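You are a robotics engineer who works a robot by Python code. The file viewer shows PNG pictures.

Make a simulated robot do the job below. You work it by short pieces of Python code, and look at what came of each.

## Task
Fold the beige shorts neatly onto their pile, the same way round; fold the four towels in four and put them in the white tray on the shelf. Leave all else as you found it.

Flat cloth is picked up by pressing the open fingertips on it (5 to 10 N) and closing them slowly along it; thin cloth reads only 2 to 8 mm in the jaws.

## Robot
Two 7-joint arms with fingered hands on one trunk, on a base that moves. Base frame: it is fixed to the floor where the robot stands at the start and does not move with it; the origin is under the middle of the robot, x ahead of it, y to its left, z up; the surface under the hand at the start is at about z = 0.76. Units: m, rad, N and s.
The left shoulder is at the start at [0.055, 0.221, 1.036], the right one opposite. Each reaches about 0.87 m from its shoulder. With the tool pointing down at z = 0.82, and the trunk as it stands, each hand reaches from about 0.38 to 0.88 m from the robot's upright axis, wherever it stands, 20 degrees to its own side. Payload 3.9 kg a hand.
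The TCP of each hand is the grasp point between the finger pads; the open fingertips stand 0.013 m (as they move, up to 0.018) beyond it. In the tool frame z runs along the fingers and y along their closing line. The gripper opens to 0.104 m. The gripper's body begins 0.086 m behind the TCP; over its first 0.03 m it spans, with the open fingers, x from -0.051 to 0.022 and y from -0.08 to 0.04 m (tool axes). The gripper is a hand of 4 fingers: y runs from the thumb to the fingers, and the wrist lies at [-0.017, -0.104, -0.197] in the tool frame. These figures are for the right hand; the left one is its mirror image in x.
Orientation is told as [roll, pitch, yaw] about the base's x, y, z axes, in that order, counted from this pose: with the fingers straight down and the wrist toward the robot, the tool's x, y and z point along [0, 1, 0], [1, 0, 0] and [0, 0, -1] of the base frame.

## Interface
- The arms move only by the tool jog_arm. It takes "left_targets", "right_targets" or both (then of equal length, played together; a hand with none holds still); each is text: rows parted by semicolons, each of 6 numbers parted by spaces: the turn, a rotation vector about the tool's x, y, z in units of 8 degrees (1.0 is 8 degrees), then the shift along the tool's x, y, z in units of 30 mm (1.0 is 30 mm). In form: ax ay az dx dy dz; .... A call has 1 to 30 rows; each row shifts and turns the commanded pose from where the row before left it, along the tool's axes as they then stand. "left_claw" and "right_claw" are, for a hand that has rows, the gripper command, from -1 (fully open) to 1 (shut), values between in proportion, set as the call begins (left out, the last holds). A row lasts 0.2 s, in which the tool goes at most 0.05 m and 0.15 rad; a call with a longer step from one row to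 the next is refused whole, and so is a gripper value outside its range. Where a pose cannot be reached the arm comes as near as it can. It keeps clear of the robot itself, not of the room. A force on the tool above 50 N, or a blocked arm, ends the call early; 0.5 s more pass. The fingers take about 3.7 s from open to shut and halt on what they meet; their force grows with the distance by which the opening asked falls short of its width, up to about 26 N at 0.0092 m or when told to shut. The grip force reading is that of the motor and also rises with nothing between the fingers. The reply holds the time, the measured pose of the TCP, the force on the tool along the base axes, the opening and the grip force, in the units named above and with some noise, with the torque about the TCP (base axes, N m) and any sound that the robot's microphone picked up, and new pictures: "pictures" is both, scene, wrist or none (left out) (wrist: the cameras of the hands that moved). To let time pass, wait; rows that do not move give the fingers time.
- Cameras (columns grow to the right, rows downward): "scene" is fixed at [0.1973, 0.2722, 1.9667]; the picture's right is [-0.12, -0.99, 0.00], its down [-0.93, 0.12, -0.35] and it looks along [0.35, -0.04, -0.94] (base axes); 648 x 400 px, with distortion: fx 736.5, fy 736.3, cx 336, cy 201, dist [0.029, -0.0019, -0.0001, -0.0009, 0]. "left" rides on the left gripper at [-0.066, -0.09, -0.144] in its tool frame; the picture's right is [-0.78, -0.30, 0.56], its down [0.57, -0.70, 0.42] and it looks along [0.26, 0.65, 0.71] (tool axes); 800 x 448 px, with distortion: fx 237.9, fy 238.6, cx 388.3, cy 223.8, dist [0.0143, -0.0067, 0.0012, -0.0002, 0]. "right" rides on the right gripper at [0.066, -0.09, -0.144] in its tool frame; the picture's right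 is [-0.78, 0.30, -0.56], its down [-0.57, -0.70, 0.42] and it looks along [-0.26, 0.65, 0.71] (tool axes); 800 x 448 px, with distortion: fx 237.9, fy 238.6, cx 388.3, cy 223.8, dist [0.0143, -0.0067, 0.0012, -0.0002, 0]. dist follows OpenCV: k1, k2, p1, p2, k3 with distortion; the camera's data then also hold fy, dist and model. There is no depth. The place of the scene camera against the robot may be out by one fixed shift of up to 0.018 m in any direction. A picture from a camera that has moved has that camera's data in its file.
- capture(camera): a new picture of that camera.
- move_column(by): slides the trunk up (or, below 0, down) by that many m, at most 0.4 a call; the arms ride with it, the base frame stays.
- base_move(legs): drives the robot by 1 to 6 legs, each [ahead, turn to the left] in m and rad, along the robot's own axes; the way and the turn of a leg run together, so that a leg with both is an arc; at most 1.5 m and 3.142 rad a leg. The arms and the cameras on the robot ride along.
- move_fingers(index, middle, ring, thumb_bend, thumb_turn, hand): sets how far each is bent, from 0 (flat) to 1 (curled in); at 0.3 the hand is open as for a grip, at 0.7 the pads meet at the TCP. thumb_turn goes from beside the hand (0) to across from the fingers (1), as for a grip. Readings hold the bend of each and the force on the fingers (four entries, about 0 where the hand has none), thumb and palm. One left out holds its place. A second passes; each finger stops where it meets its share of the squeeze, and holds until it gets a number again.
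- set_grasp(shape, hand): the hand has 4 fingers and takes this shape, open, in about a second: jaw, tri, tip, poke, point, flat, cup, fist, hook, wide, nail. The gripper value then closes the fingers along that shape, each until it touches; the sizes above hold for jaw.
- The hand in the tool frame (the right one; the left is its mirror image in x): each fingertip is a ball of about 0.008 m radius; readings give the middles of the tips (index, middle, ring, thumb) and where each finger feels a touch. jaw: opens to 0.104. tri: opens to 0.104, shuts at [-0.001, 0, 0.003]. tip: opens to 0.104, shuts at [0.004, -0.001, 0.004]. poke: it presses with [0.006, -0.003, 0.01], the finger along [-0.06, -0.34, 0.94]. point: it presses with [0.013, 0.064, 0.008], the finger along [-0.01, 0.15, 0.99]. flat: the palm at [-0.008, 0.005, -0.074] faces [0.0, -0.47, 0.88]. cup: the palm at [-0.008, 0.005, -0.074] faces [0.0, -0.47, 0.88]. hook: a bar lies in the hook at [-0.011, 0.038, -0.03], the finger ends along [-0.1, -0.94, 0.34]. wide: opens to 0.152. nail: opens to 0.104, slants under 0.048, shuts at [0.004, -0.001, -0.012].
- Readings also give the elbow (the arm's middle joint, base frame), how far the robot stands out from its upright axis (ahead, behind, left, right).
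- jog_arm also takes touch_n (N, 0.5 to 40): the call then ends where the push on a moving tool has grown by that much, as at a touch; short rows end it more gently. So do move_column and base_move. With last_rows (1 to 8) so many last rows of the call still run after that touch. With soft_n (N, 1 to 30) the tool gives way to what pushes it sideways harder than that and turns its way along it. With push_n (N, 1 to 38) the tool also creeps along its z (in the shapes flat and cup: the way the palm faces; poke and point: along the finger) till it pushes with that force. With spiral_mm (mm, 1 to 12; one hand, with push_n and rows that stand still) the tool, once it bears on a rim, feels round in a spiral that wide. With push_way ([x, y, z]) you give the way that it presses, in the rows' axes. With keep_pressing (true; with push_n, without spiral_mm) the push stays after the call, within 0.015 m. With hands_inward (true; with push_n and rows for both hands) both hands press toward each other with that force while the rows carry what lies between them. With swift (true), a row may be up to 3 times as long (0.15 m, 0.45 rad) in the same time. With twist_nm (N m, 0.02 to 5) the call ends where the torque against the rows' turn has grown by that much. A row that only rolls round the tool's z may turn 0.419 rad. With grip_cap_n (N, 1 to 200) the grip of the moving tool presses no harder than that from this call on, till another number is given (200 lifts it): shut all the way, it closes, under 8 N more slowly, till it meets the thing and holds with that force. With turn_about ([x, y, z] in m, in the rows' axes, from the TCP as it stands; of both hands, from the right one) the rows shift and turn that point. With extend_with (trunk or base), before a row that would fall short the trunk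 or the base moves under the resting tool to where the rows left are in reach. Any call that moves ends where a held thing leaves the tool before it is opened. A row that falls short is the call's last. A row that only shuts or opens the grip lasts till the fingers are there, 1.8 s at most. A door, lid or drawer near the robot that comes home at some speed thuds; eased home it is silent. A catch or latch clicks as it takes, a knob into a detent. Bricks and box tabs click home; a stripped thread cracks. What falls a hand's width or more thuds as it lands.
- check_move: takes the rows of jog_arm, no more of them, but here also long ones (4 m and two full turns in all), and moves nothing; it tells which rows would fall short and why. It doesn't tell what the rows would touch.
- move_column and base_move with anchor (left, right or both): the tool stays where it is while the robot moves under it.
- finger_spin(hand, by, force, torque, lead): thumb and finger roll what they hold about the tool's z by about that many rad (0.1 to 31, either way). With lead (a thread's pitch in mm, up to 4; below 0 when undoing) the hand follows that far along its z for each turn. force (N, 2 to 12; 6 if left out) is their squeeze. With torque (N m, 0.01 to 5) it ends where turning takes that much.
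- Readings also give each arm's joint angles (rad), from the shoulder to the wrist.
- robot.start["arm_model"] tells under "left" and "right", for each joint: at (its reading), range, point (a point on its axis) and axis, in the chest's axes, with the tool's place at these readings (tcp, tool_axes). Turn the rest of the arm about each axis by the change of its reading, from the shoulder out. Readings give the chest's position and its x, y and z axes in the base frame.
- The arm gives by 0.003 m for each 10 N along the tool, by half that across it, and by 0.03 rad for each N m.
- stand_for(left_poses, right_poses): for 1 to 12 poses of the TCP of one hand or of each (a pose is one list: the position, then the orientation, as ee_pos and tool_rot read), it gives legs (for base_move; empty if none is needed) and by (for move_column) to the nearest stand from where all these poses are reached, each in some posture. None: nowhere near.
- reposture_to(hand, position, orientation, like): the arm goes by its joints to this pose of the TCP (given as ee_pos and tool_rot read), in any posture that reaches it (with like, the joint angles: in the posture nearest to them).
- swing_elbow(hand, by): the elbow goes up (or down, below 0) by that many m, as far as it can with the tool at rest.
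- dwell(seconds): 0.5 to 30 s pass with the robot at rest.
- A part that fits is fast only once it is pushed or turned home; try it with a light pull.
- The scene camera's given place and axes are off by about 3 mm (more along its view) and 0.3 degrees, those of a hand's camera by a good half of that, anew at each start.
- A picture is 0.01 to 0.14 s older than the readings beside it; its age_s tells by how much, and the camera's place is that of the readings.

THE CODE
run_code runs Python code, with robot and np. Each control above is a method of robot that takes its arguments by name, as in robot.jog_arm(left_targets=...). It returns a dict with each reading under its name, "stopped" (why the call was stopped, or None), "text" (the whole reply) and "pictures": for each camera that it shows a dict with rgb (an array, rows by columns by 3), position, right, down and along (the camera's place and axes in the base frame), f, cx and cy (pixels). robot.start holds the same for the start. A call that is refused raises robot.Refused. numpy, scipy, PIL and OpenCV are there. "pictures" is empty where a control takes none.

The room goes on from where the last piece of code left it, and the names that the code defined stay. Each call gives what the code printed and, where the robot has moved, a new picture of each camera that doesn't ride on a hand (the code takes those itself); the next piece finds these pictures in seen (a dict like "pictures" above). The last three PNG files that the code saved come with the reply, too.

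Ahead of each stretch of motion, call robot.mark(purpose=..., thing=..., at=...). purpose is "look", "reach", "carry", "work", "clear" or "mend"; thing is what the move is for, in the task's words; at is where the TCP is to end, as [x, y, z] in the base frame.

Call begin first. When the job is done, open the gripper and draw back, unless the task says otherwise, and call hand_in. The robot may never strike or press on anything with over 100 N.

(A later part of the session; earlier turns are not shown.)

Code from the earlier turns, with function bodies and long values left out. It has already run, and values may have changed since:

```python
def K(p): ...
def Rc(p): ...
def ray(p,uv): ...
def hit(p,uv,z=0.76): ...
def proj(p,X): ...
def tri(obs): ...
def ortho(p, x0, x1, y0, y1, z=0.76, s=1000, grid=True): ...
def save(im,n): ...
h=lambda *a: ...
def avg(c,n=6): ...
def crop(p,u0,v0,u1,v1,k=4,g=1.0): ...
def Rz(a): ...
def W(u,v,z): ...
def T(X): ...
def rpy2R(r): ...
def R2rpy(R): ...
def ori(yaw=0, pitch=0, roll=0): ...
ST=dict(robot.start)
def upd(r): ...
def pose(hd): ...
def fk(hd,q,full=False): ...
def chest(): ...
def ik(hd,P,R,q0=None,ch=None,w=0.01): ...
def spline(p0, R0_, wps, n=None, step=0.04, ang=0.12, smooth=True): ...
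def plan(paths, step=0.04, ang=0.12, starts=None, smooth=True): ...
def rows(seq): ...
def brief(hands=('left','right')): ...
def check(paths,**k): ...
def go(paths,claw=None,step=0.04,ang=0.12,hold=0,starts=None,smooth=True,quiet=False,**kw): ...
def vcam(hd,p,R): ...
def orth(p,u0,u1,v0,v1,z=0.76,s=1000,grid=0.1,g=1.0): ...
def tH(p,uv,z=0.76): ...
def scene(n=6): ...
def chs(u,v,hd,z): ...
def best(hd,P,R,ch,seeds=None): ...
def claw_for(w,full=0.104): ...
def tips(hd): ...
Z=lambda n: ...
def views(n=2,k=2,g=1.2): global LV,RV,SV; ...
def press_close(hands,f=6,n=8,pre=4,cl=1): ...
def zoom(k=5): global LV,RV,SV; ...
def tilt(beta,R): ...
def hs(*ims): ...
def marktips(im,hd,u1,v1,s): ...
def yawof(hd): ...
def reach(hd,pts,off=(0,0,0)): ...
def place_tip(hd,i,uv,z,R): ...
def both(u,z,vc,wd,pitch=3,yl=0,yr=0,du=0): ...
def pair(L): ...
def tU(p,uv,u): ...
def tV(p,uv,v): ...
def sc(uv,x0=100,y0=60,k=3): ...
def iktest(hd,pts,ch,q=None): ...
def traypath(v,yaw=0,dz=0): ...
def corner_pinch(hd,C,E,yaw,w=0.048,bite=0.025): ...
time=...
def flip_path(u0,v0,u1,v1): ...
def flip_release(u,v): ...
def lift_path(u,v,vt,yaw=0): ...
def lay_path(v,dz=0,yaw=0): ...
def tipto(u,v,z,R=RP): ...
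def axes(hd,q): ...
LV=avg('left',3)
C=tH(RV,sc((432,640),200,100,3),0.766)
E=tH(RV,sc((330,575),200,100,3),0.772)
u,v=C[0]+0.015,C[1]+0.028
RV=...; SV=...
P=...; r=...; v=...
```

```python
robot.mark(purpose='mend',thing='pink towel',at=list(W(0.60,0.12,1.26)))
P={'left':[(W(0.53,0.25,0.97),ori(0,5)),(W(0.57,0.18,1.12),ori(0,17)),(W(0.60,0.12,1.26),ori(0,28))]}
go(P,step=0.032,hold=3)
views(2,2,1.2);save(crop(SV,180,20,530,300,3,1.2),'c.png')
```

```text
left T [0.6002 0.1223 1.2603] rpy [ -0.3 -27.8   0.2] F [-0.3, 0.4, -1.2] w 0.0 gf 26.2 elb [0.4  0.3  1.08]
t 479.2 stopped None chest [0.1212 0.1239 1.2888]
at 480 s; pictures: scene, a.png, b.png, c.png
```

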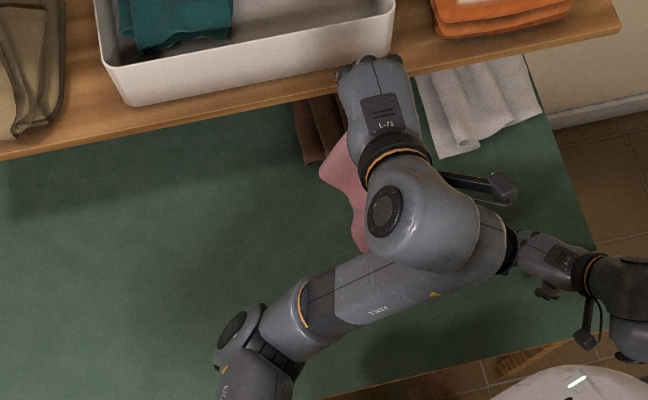

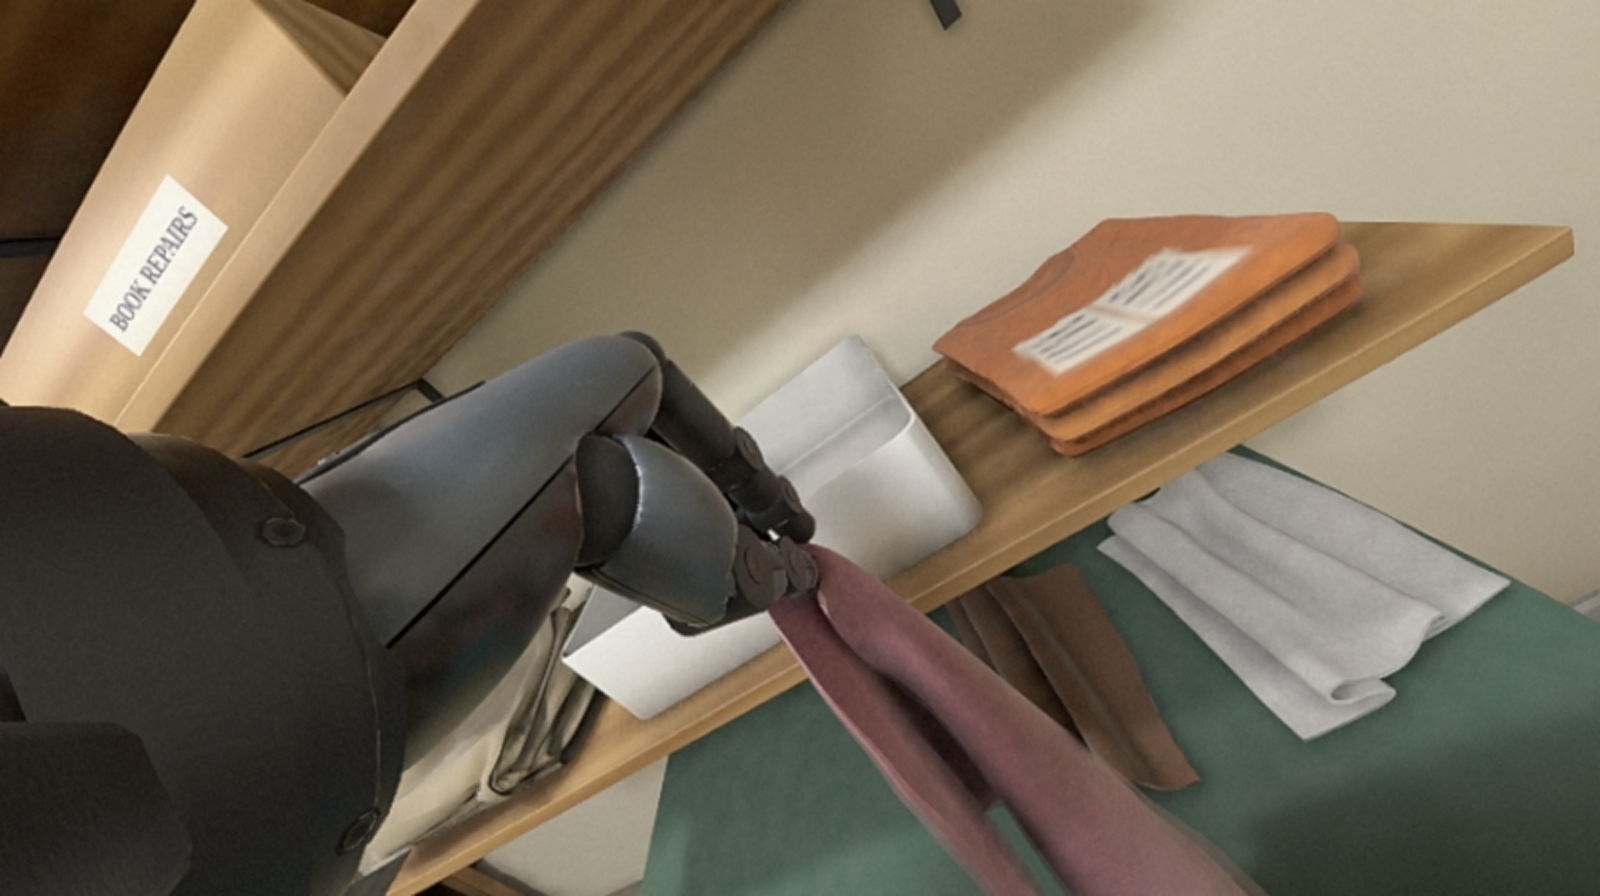

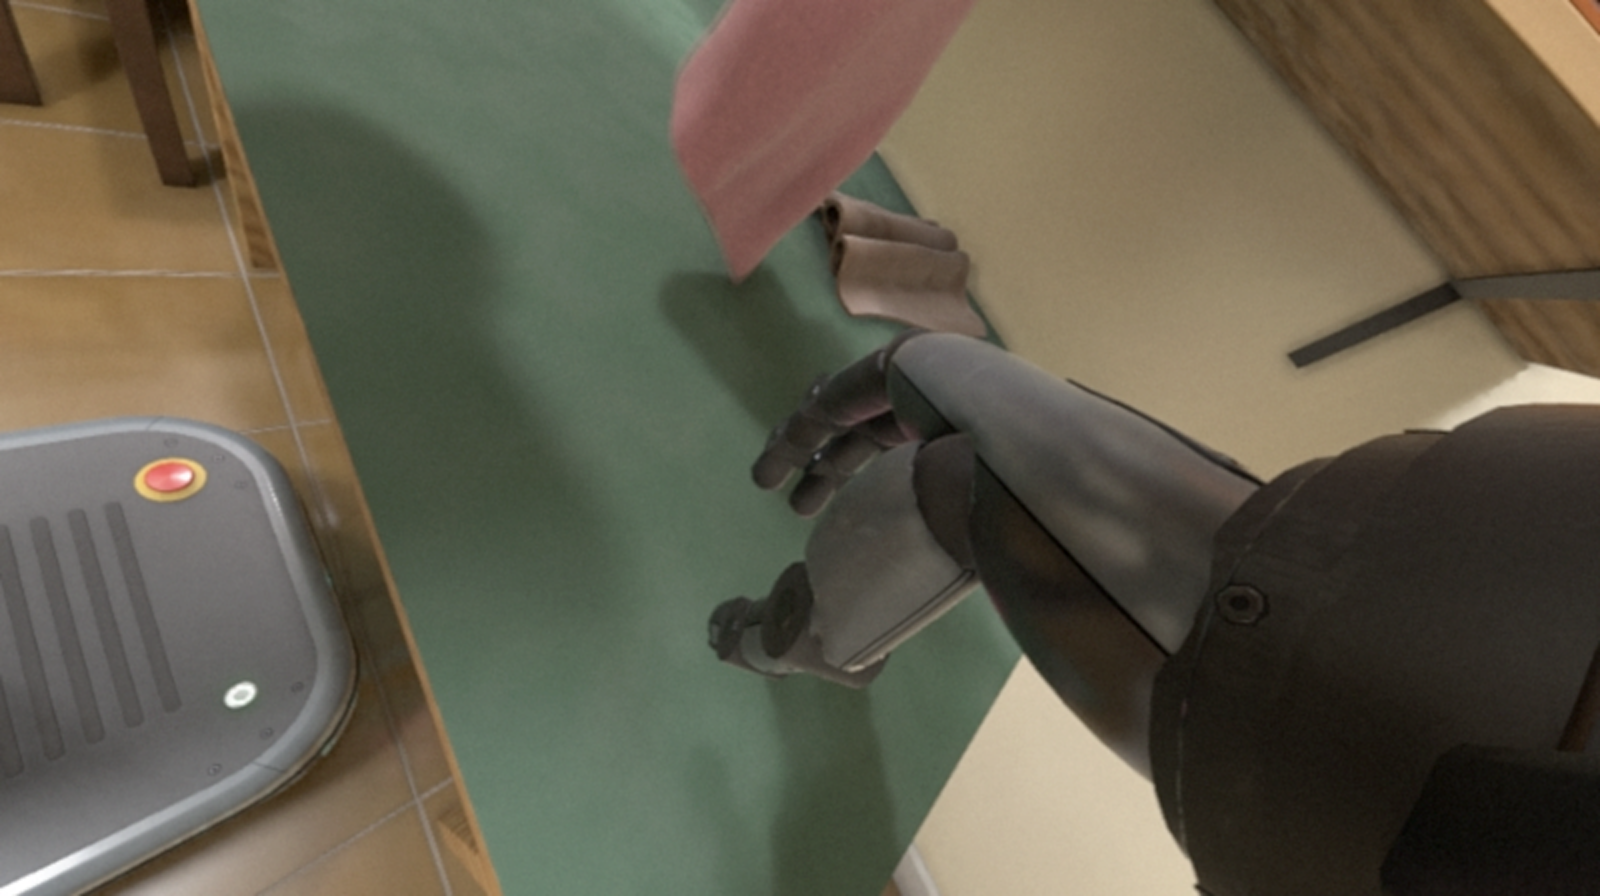

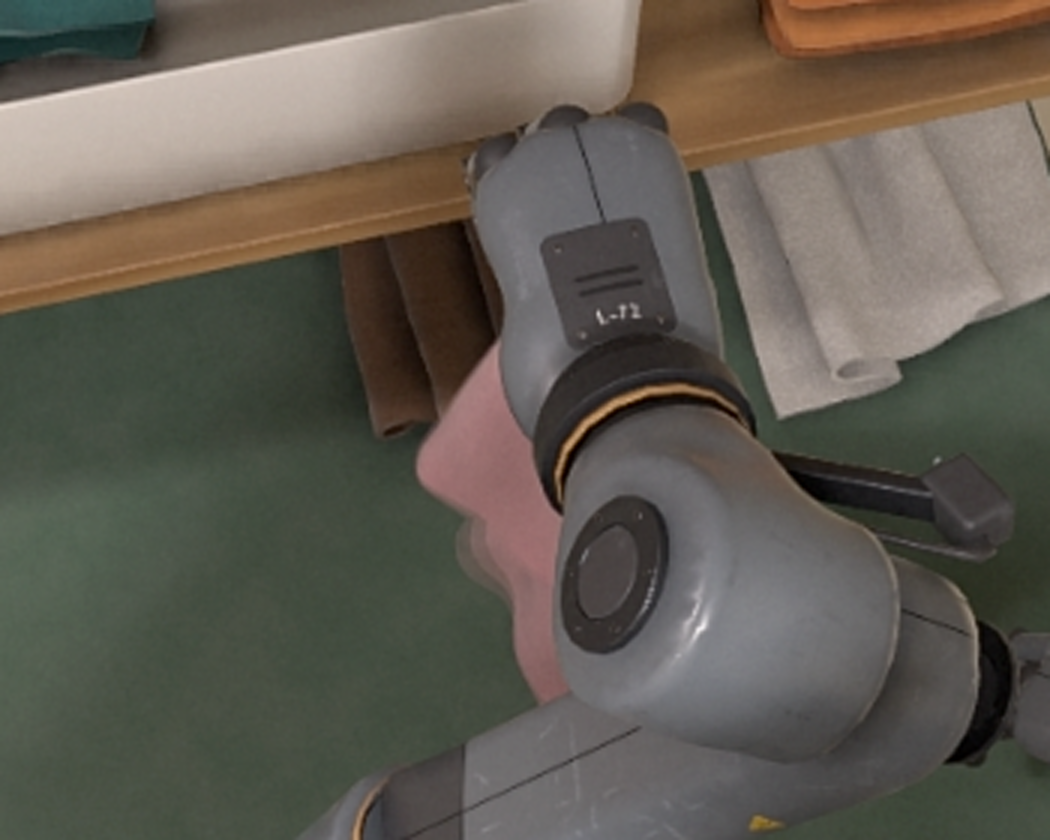

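```python
time.sleep(2)
views(4,2,1.3);save(crop(LV,350,240,700,448,4,1.5),'a.png');save(crop(RV,280,0,540,200,5,1.4),'b.png');save(crop(SV,290,100,420,280,6,1.4),'c.png')
```

```text
at 484 s; pictures: a.png, b.png, c.png
```

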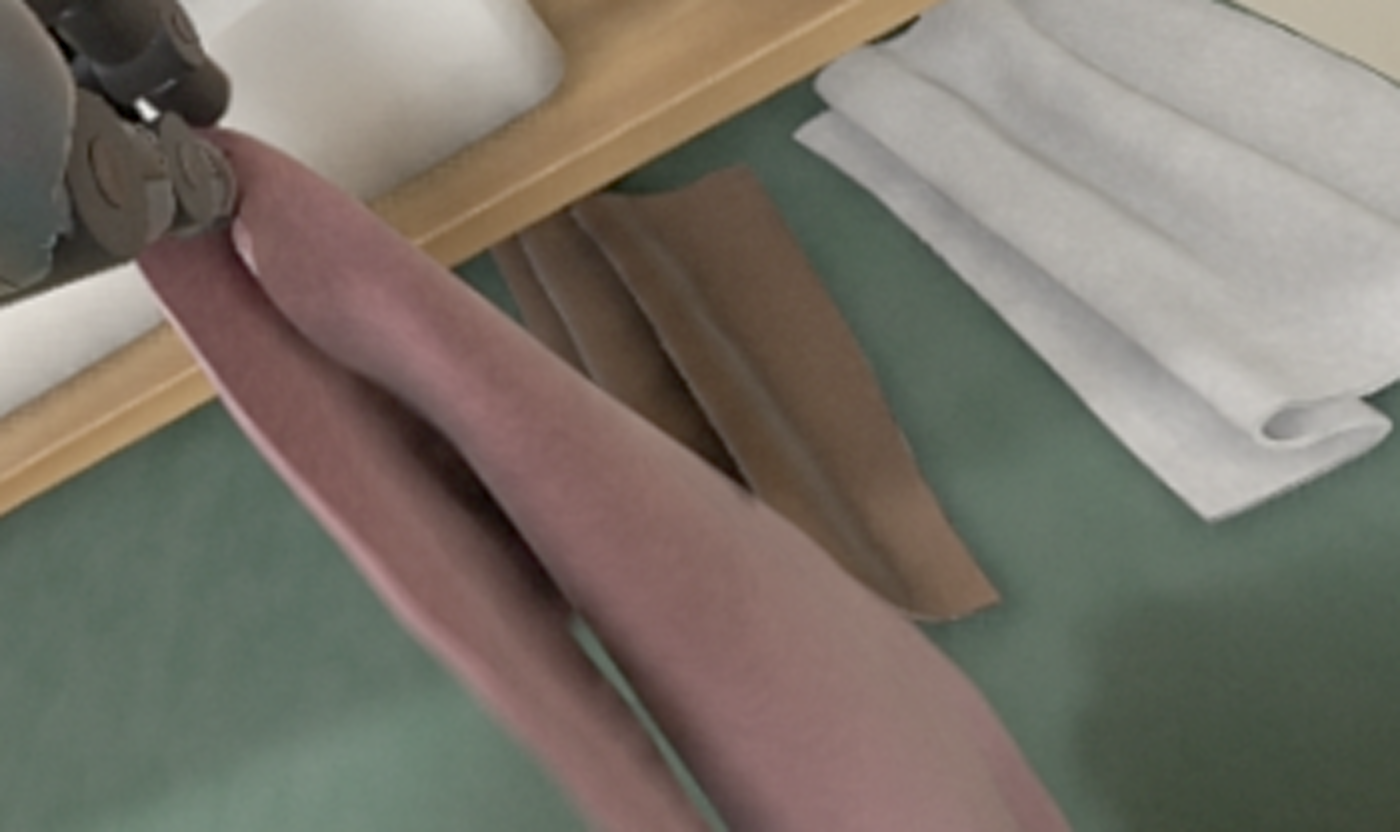

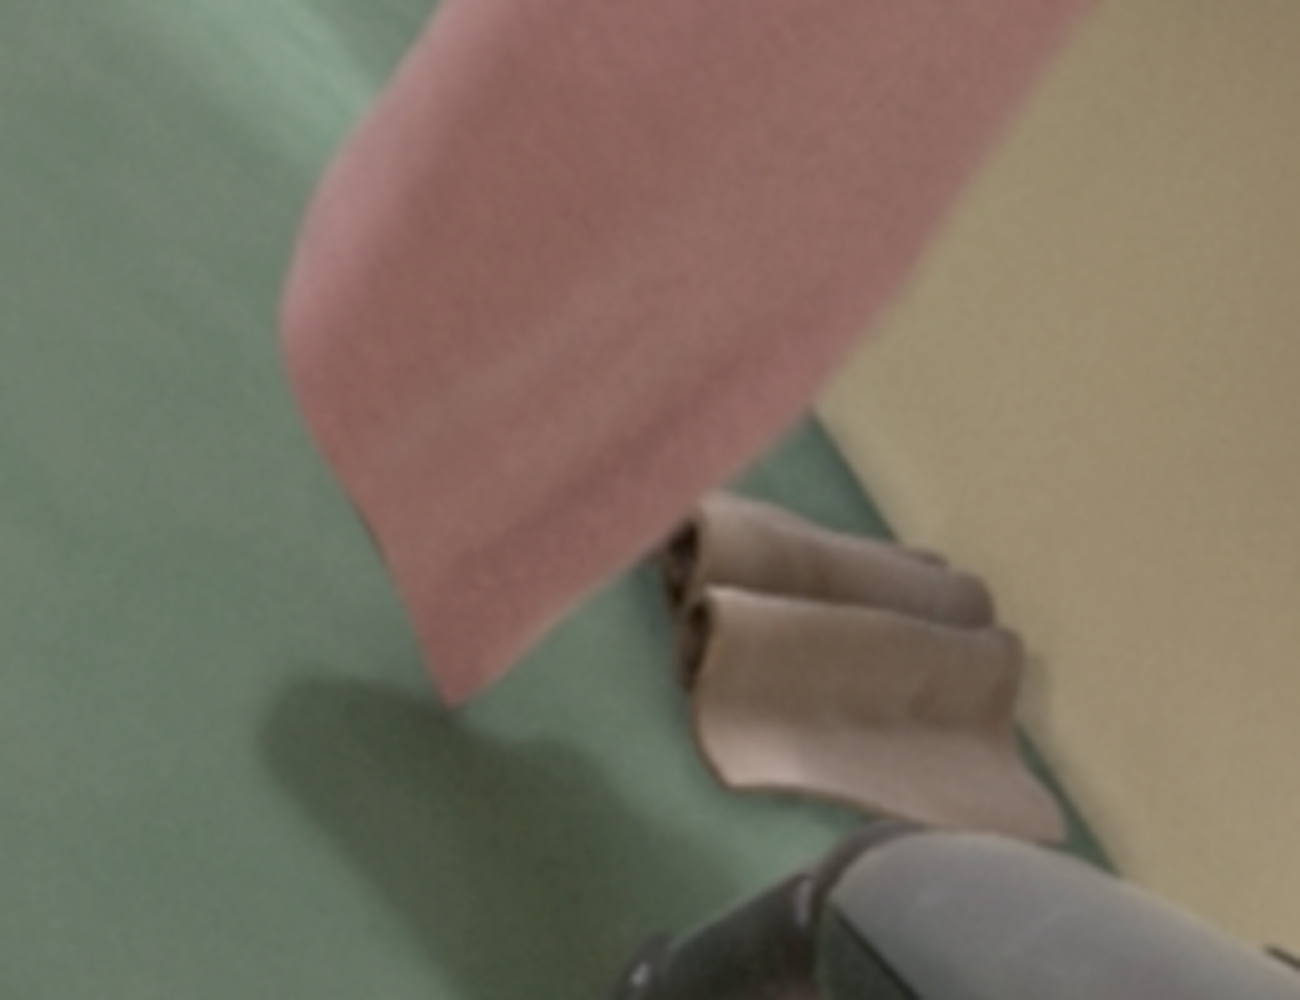

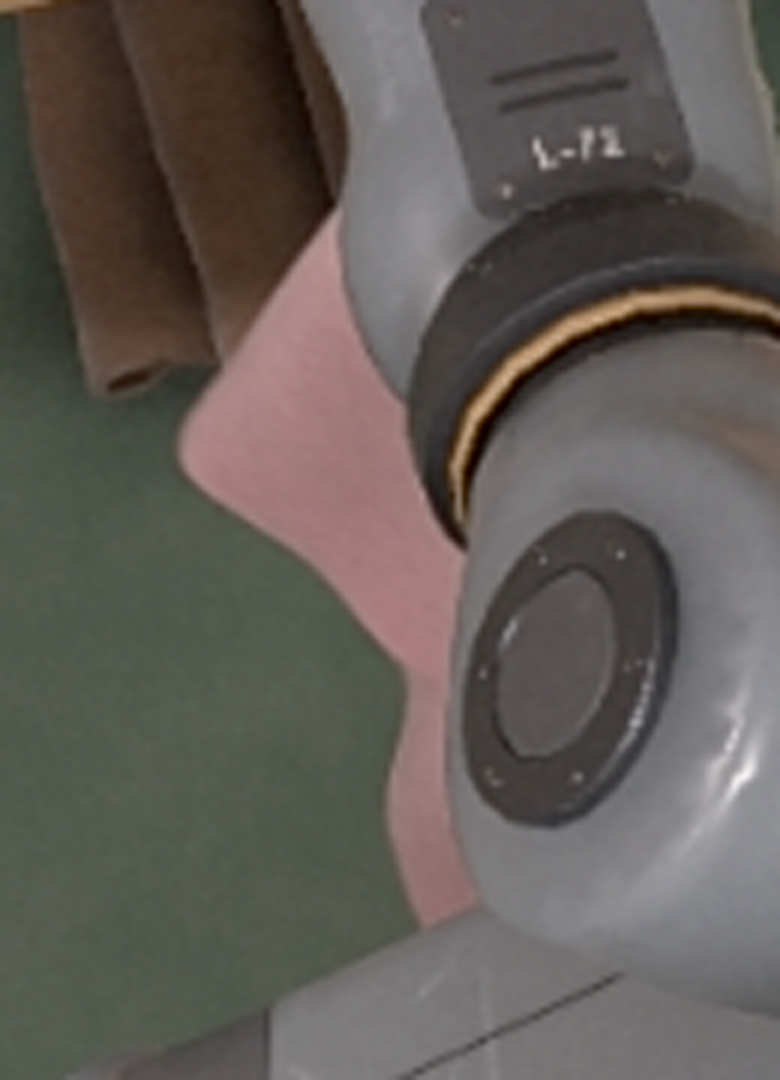

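```python
robot.mark(purpose='mend',thing='pink towel',at=list(W(0.585,0.26,1.13)))
P={'left':[(W(0.595,0.15,1.225),ori(-3,26)),(W(0.585,0.26,1.13),ori(-8,18))],'right':[(W(0.48,-0.08,0.828),ori(30,2)),(W(0.53,-0.01,0.83),ori(20,3))]}
r=check(P,step=0.025)
if 'every row' in r['text']:
    go(P,step=0.025,hold=2)
    views(3,2,1.3);save(orth(SV,0.40,0.75,-0.12,0.40,0.765,2000,0.05,1.3),'c.png')
```

```text
8 rows: left hand would fall short: row 8 (row 8: the arm would meet the robot's body; short by 0.005 m and 0.0 rad; the last pose is in reach with the trunk moved by -0.05 m; with extend_with the robot looks for a place from which the rows are in reach)
left fingertips at the last pose, as now bent (base frame): [[0.56, 0.314, 1.127], [0.559, 0.332, 1.126], [0.556, 0.35, 1.13], [0.543, 0.322, 1.124]]
right fingertips at the last pose, as now bent (base frame): [[0.551, 0.07, 0.828], [0.56, 0.051, 0.828], [0.569, 0.032, 0.831], [0.499, 0.033, 0.826]]
at 484 s; pictures: scene
```

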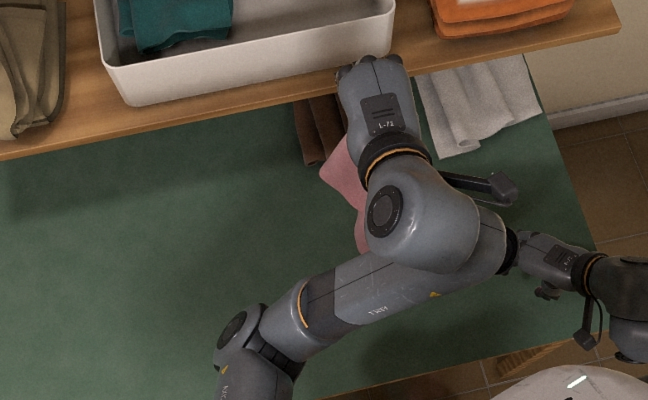

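```python
P={'left':[(W(0.60,0.15,1.225),ori(-3,24)),(W(0.60,0.26,1.125),ori(-8,10))],'right':[(W(0.48,-0.08,0.828),ori(30,2)),(W(0.53,-0.01,0.83),ori(20,3))]}
r=check(P,step=0.025)
if 'every row' in r['text']:
    go(P,step=0.025,hold=2)
    views(3,2,1.3);save(orth(SV,0.40,0.75,-0.12,0.40,0.765,2000,0.05,1.3),'c.png')
```

```text
8 rows: every row is in reach
left fingertips at the last pose, as now bent (base frame): [[0.574, 0.316, 1.121], [0.573, 0.334, 1.121], [0.571, 0.352, 1.125], [0.557, 0.323, 1.12]]
right fingertips at the last pose, as now bent (base frame): [[0.551, 0.07, 0.828], [0.56, 0.052, 0.828], [0.569, 0.033, 0.831], [0.499, 0.034, 0.825]]
left T [0.6004 0.2593 1.1258] rpy [  0.  -10.4  -8. ] F [-0.4, 0.2, -1.0] w 0.0 gf 26.1 elb [0.29 0.4  1.02]
right T [ 0.5296 -0.0096  0.8305] rpy [ 0.1 -3.1 20.2] F [0.7, -0.3, -0.3] w 0.0461 gf 0.1 elb [ 0.19 -0.31  1.09]
t 488.8 stopped None chest [0.1212 0.1232 1.2885]
at 490 s; pictures: scene, a.png, b.png, c.png
```

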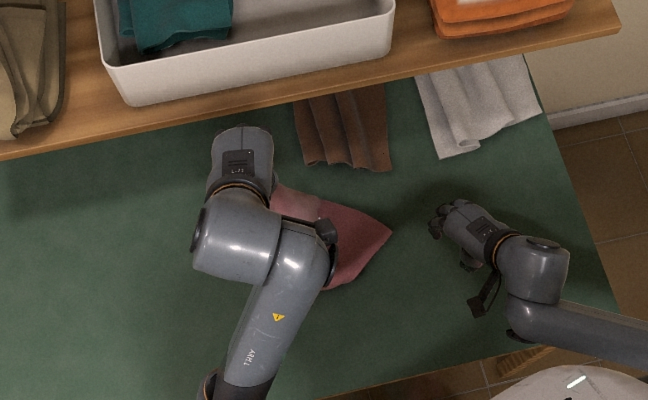

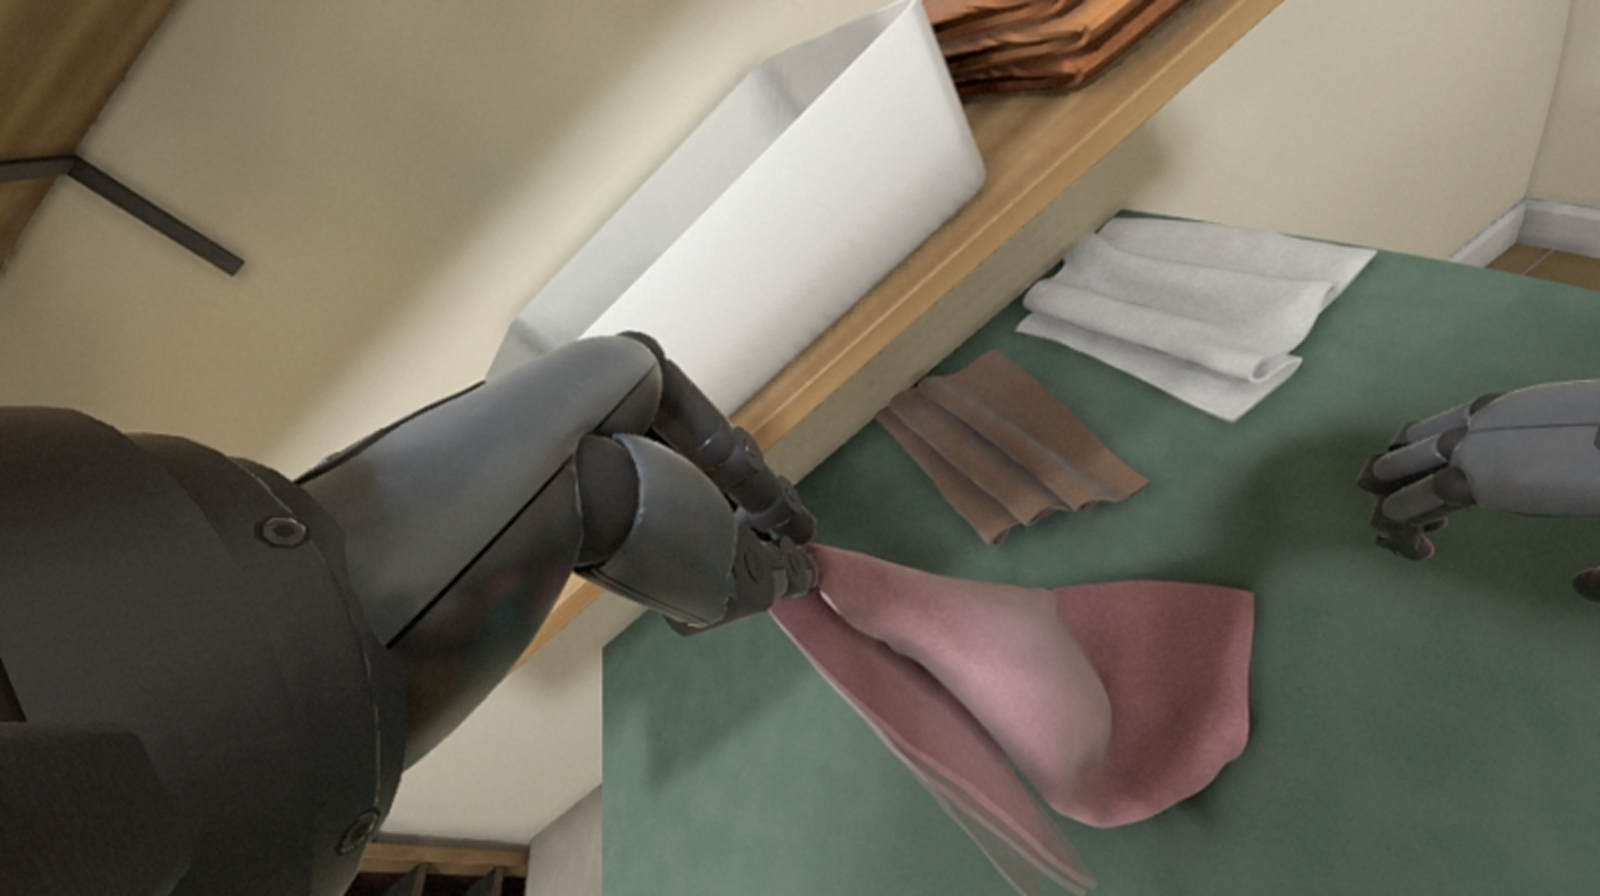

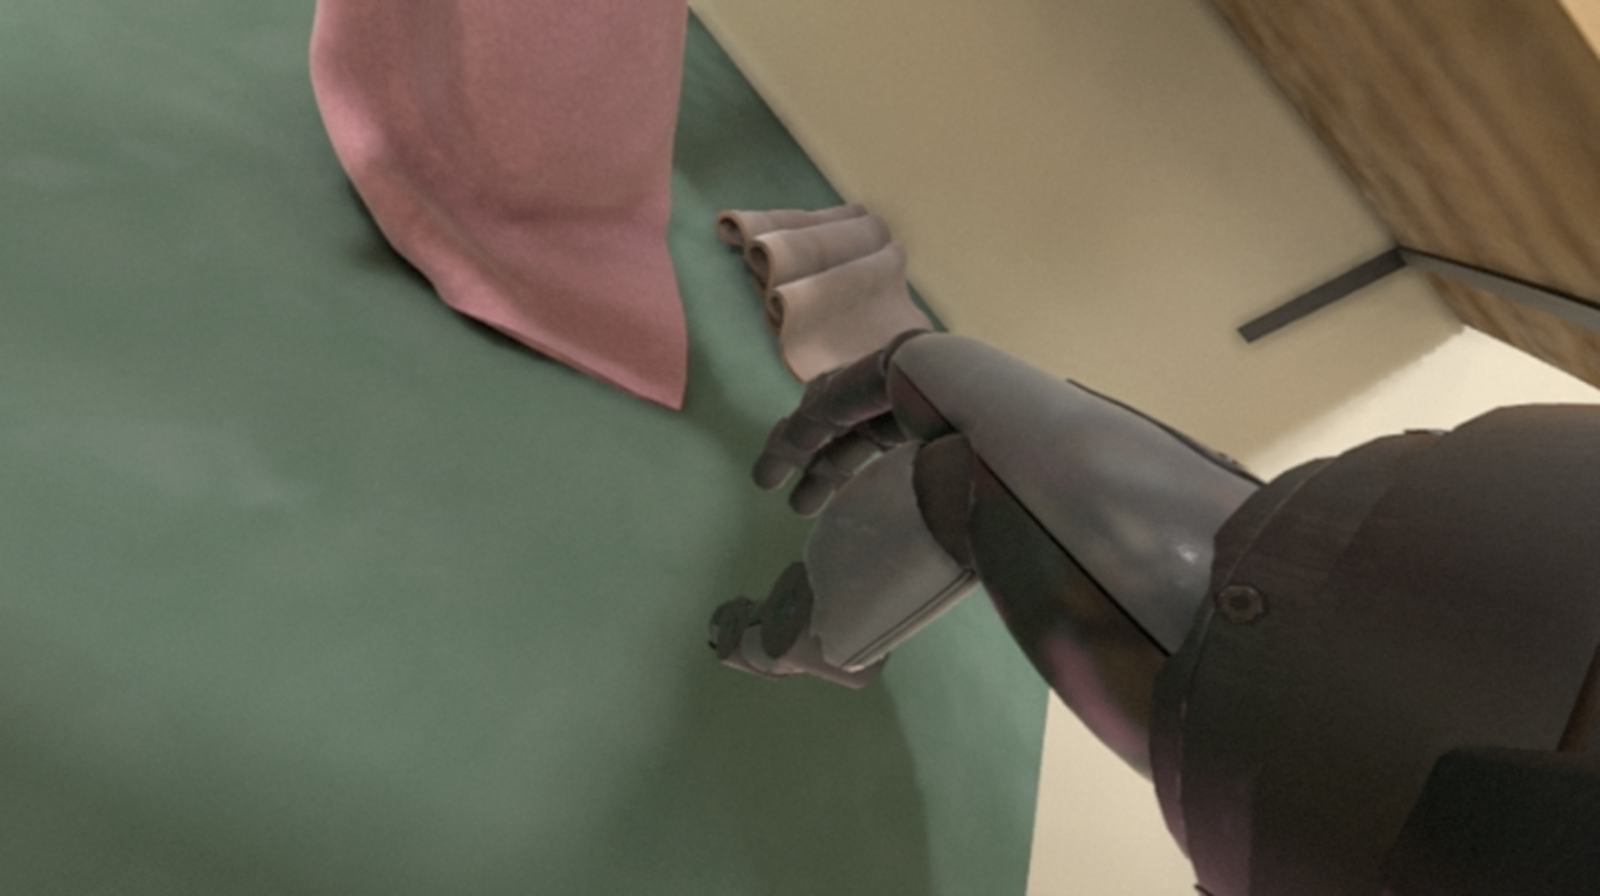

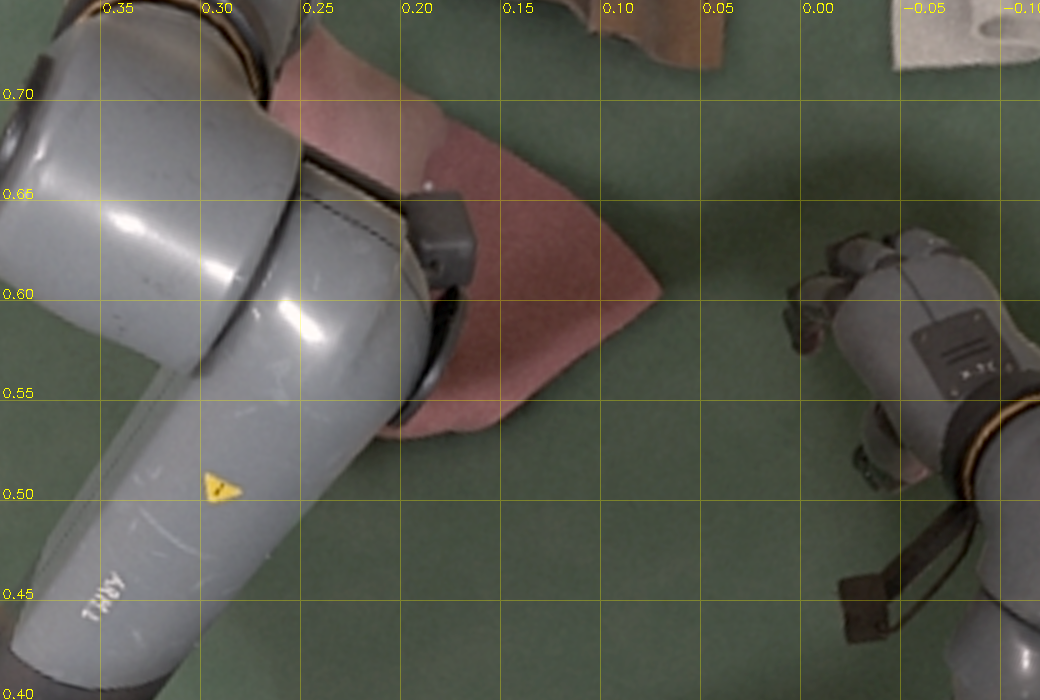

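```python
C=tH(RV,h(682,408),0.763);E=tH(RV,h(550,355),0.765);print(C.round(3),E.round(3))
uv=corner_pinch('right',C,E,28,w=0.046,bite=0.028);print(uv)
robot.mark(purpose='reach',thing='pink towel',at=list(W(uv[0],uv[1],0.775)))
P={'right':[(W(uv[0]-0.008,uv[1]-0.015,0.808),ori(27,3)),(W(uv[0],uv[1],0.778),ori(28,3))]}
r=check(P,step=0.028)
if 'every row' in r['text']:
    go(P,step=0.028)
    RV=avg('right',2);save(crop(RV,240,130,500,380,4,1.3),'a.png');print(tips('right').round(3))
    press_close(['right'],f=6,n=6,pre=4)
    RV=avg('right',2);save(crop(RV,240,130,500,380,4,1.3),'b.png')
```

```text
[0.599 0.068 0.763] [0.552 0.123 0.765]
[0.6014 0.1002]
6 rows: every row is in reach
right fingertips at the last pose, as now bent (base frame): [[0.608, 0.19, 0.775], [0.62, 0.173, 0.775], [0.631, 0.155, 0.778], [0.561, 0.146, 0.773]]
right T [0.6023 0.1006 0.7778] rpy [-0.2 -2.8 27.9] F [0.7, -0.3, 0.1] w 0.0461 gf 0.1 elb [ 0.28 -0.22  1.04]
t 491.5 stopped None chest [0.1217 0.1241 1.2882]
[[0.626 0.123 0.775]
 [0.635 0.105 0.776]
 [0.644 0.088 0.779]
 [0.575 0.085 0.772]]
right T [0.6025 0.1002 0.7724] rpy [-0.2 -2.9 27.9] F [0.3, -1.5, 6.2] w 0.0464 gf 0.0 elb [ 0.28 -0.22  1.04]
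t 493.2 stopped None chest [0.1203 0.1237 1.2882]
right T [0.6034 0.1024 0.773 ] rpy [-0.1 -3.3 27.9] F [1.6, 1.4, 6.6] w 0.0 gf 25.8 elb [ 0.28 -0.22  1.04]
t 496.9 stopped None chest [0.1207 0.1242 1.2881]
right [[0.604, 0.11, 0.768], [0.613, 0.095, 0.768], [0.617, 0.076, 0.772], [0.593, 0.097, 0.768]]
at 497 s; pictures: scene, a.png, b.png
```

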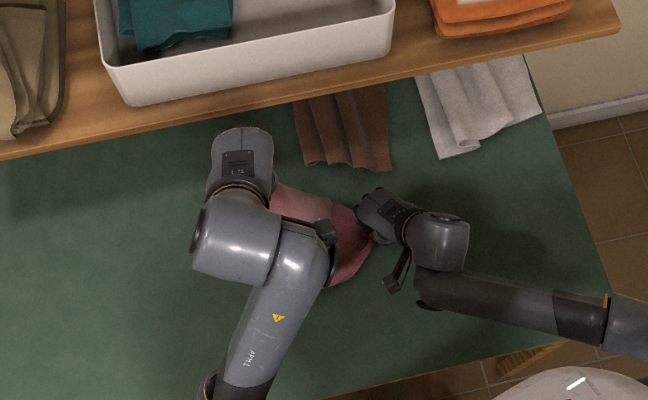

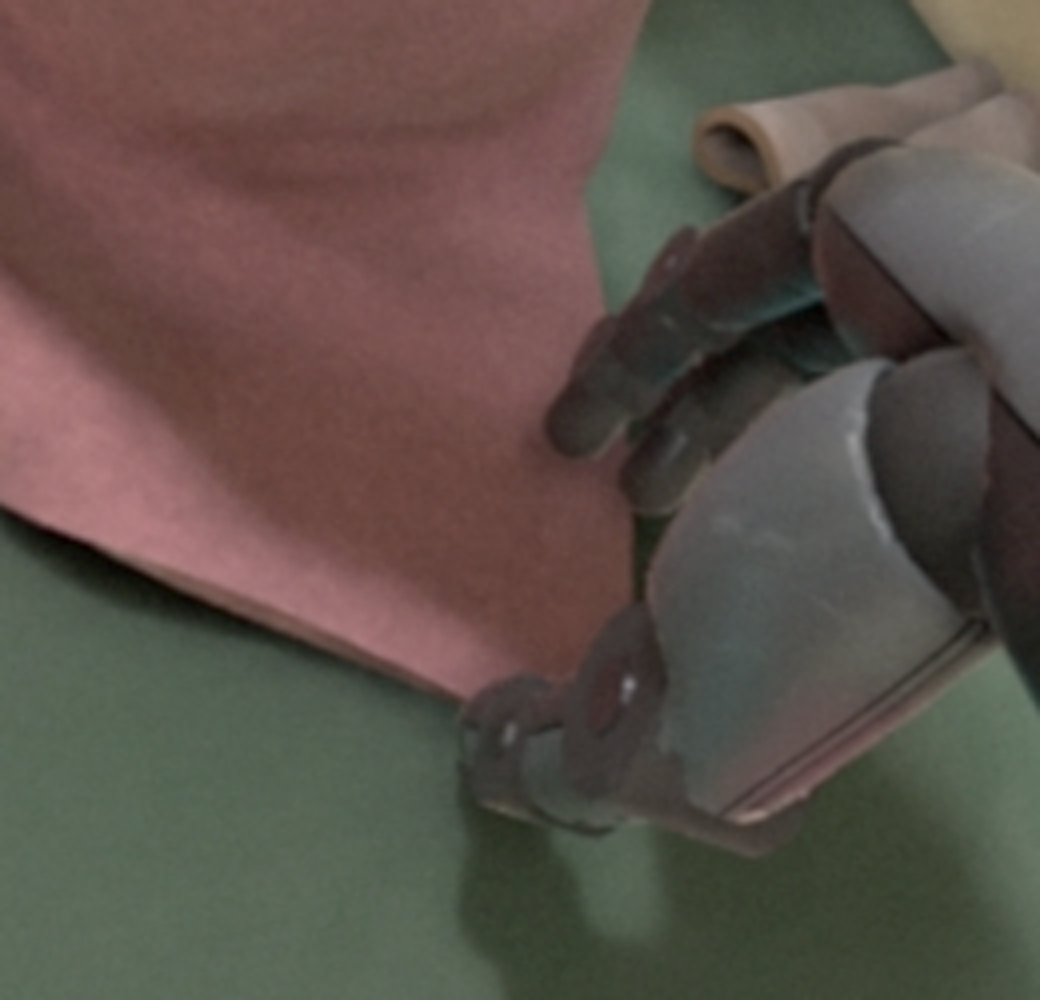

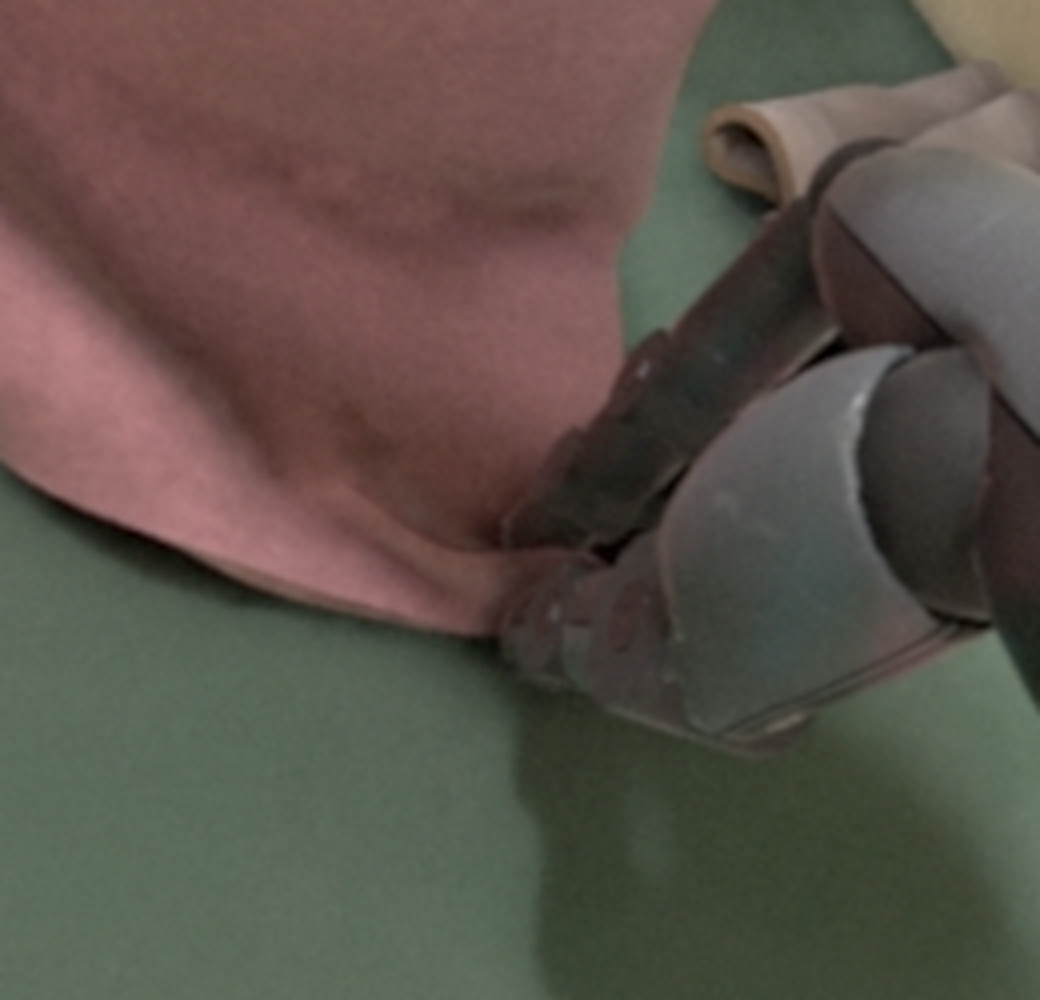

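```python
robot.mark(purpose='mend',thing='pink towel',at=list(W(0.55,-0.045,1.02)))
P={'right':[(W(0.595,0.08,0.82),ori(24,3)),(W(0.57,0.0,0.93),ori(14,0)),(W(0.55,-0.045,1.02),ori(8,-4))],
   'left':[(W(0.595,0.29,1.115),ori(-8,8)),(W(0.572,0.35,1.07),ori(-6,1)),(W(0.55,0.385,1.02),ori(-5,-4))]}
r=check(P,step=0.03)
if 'every row' in r['text']:
    go(P,step=0.03,hold=2)
    views(2,2,1.3);save(crop(SV,120,80,600,380,2,1.3),'c.png')
```

```text
10 rows: every row is in reach
left fingertips at the last pose, as now bent (base frame): [[0.51, 0.435, 1.014], [0.508, 0.453, 1.016], [0.505, 0.471, 1.019], [0.493, 0.441, 1.018]]
right fingertips at the last pose, as now bent (base frame): [[0.554, 0.021, 1.012], [0.559, 0.003, 1.012], [0.559, -0.015, 1.017], [0.54, 0.009, 1.014]]
right T [ 0.5501 -0.0466  1.017 ] rpy [-0.3  4.1  8.2] F [0.6, 0.2, -0.3] w 0.0 gf 26.3 elb [ 0.22 -0.25  1.04]
left T [0.55   0.3851 1.0199] rpy [-0.1  4.1 -5. ] F [-0.3, -0.1, -1.2] w 0.0 gf 26.5 elb [0.19 0.43 1.01]
t 499.9 stopped None chest [0.121  0.1244 1.2887]
at 501 s; pictures: scene, a.png, b.png, c.png
```

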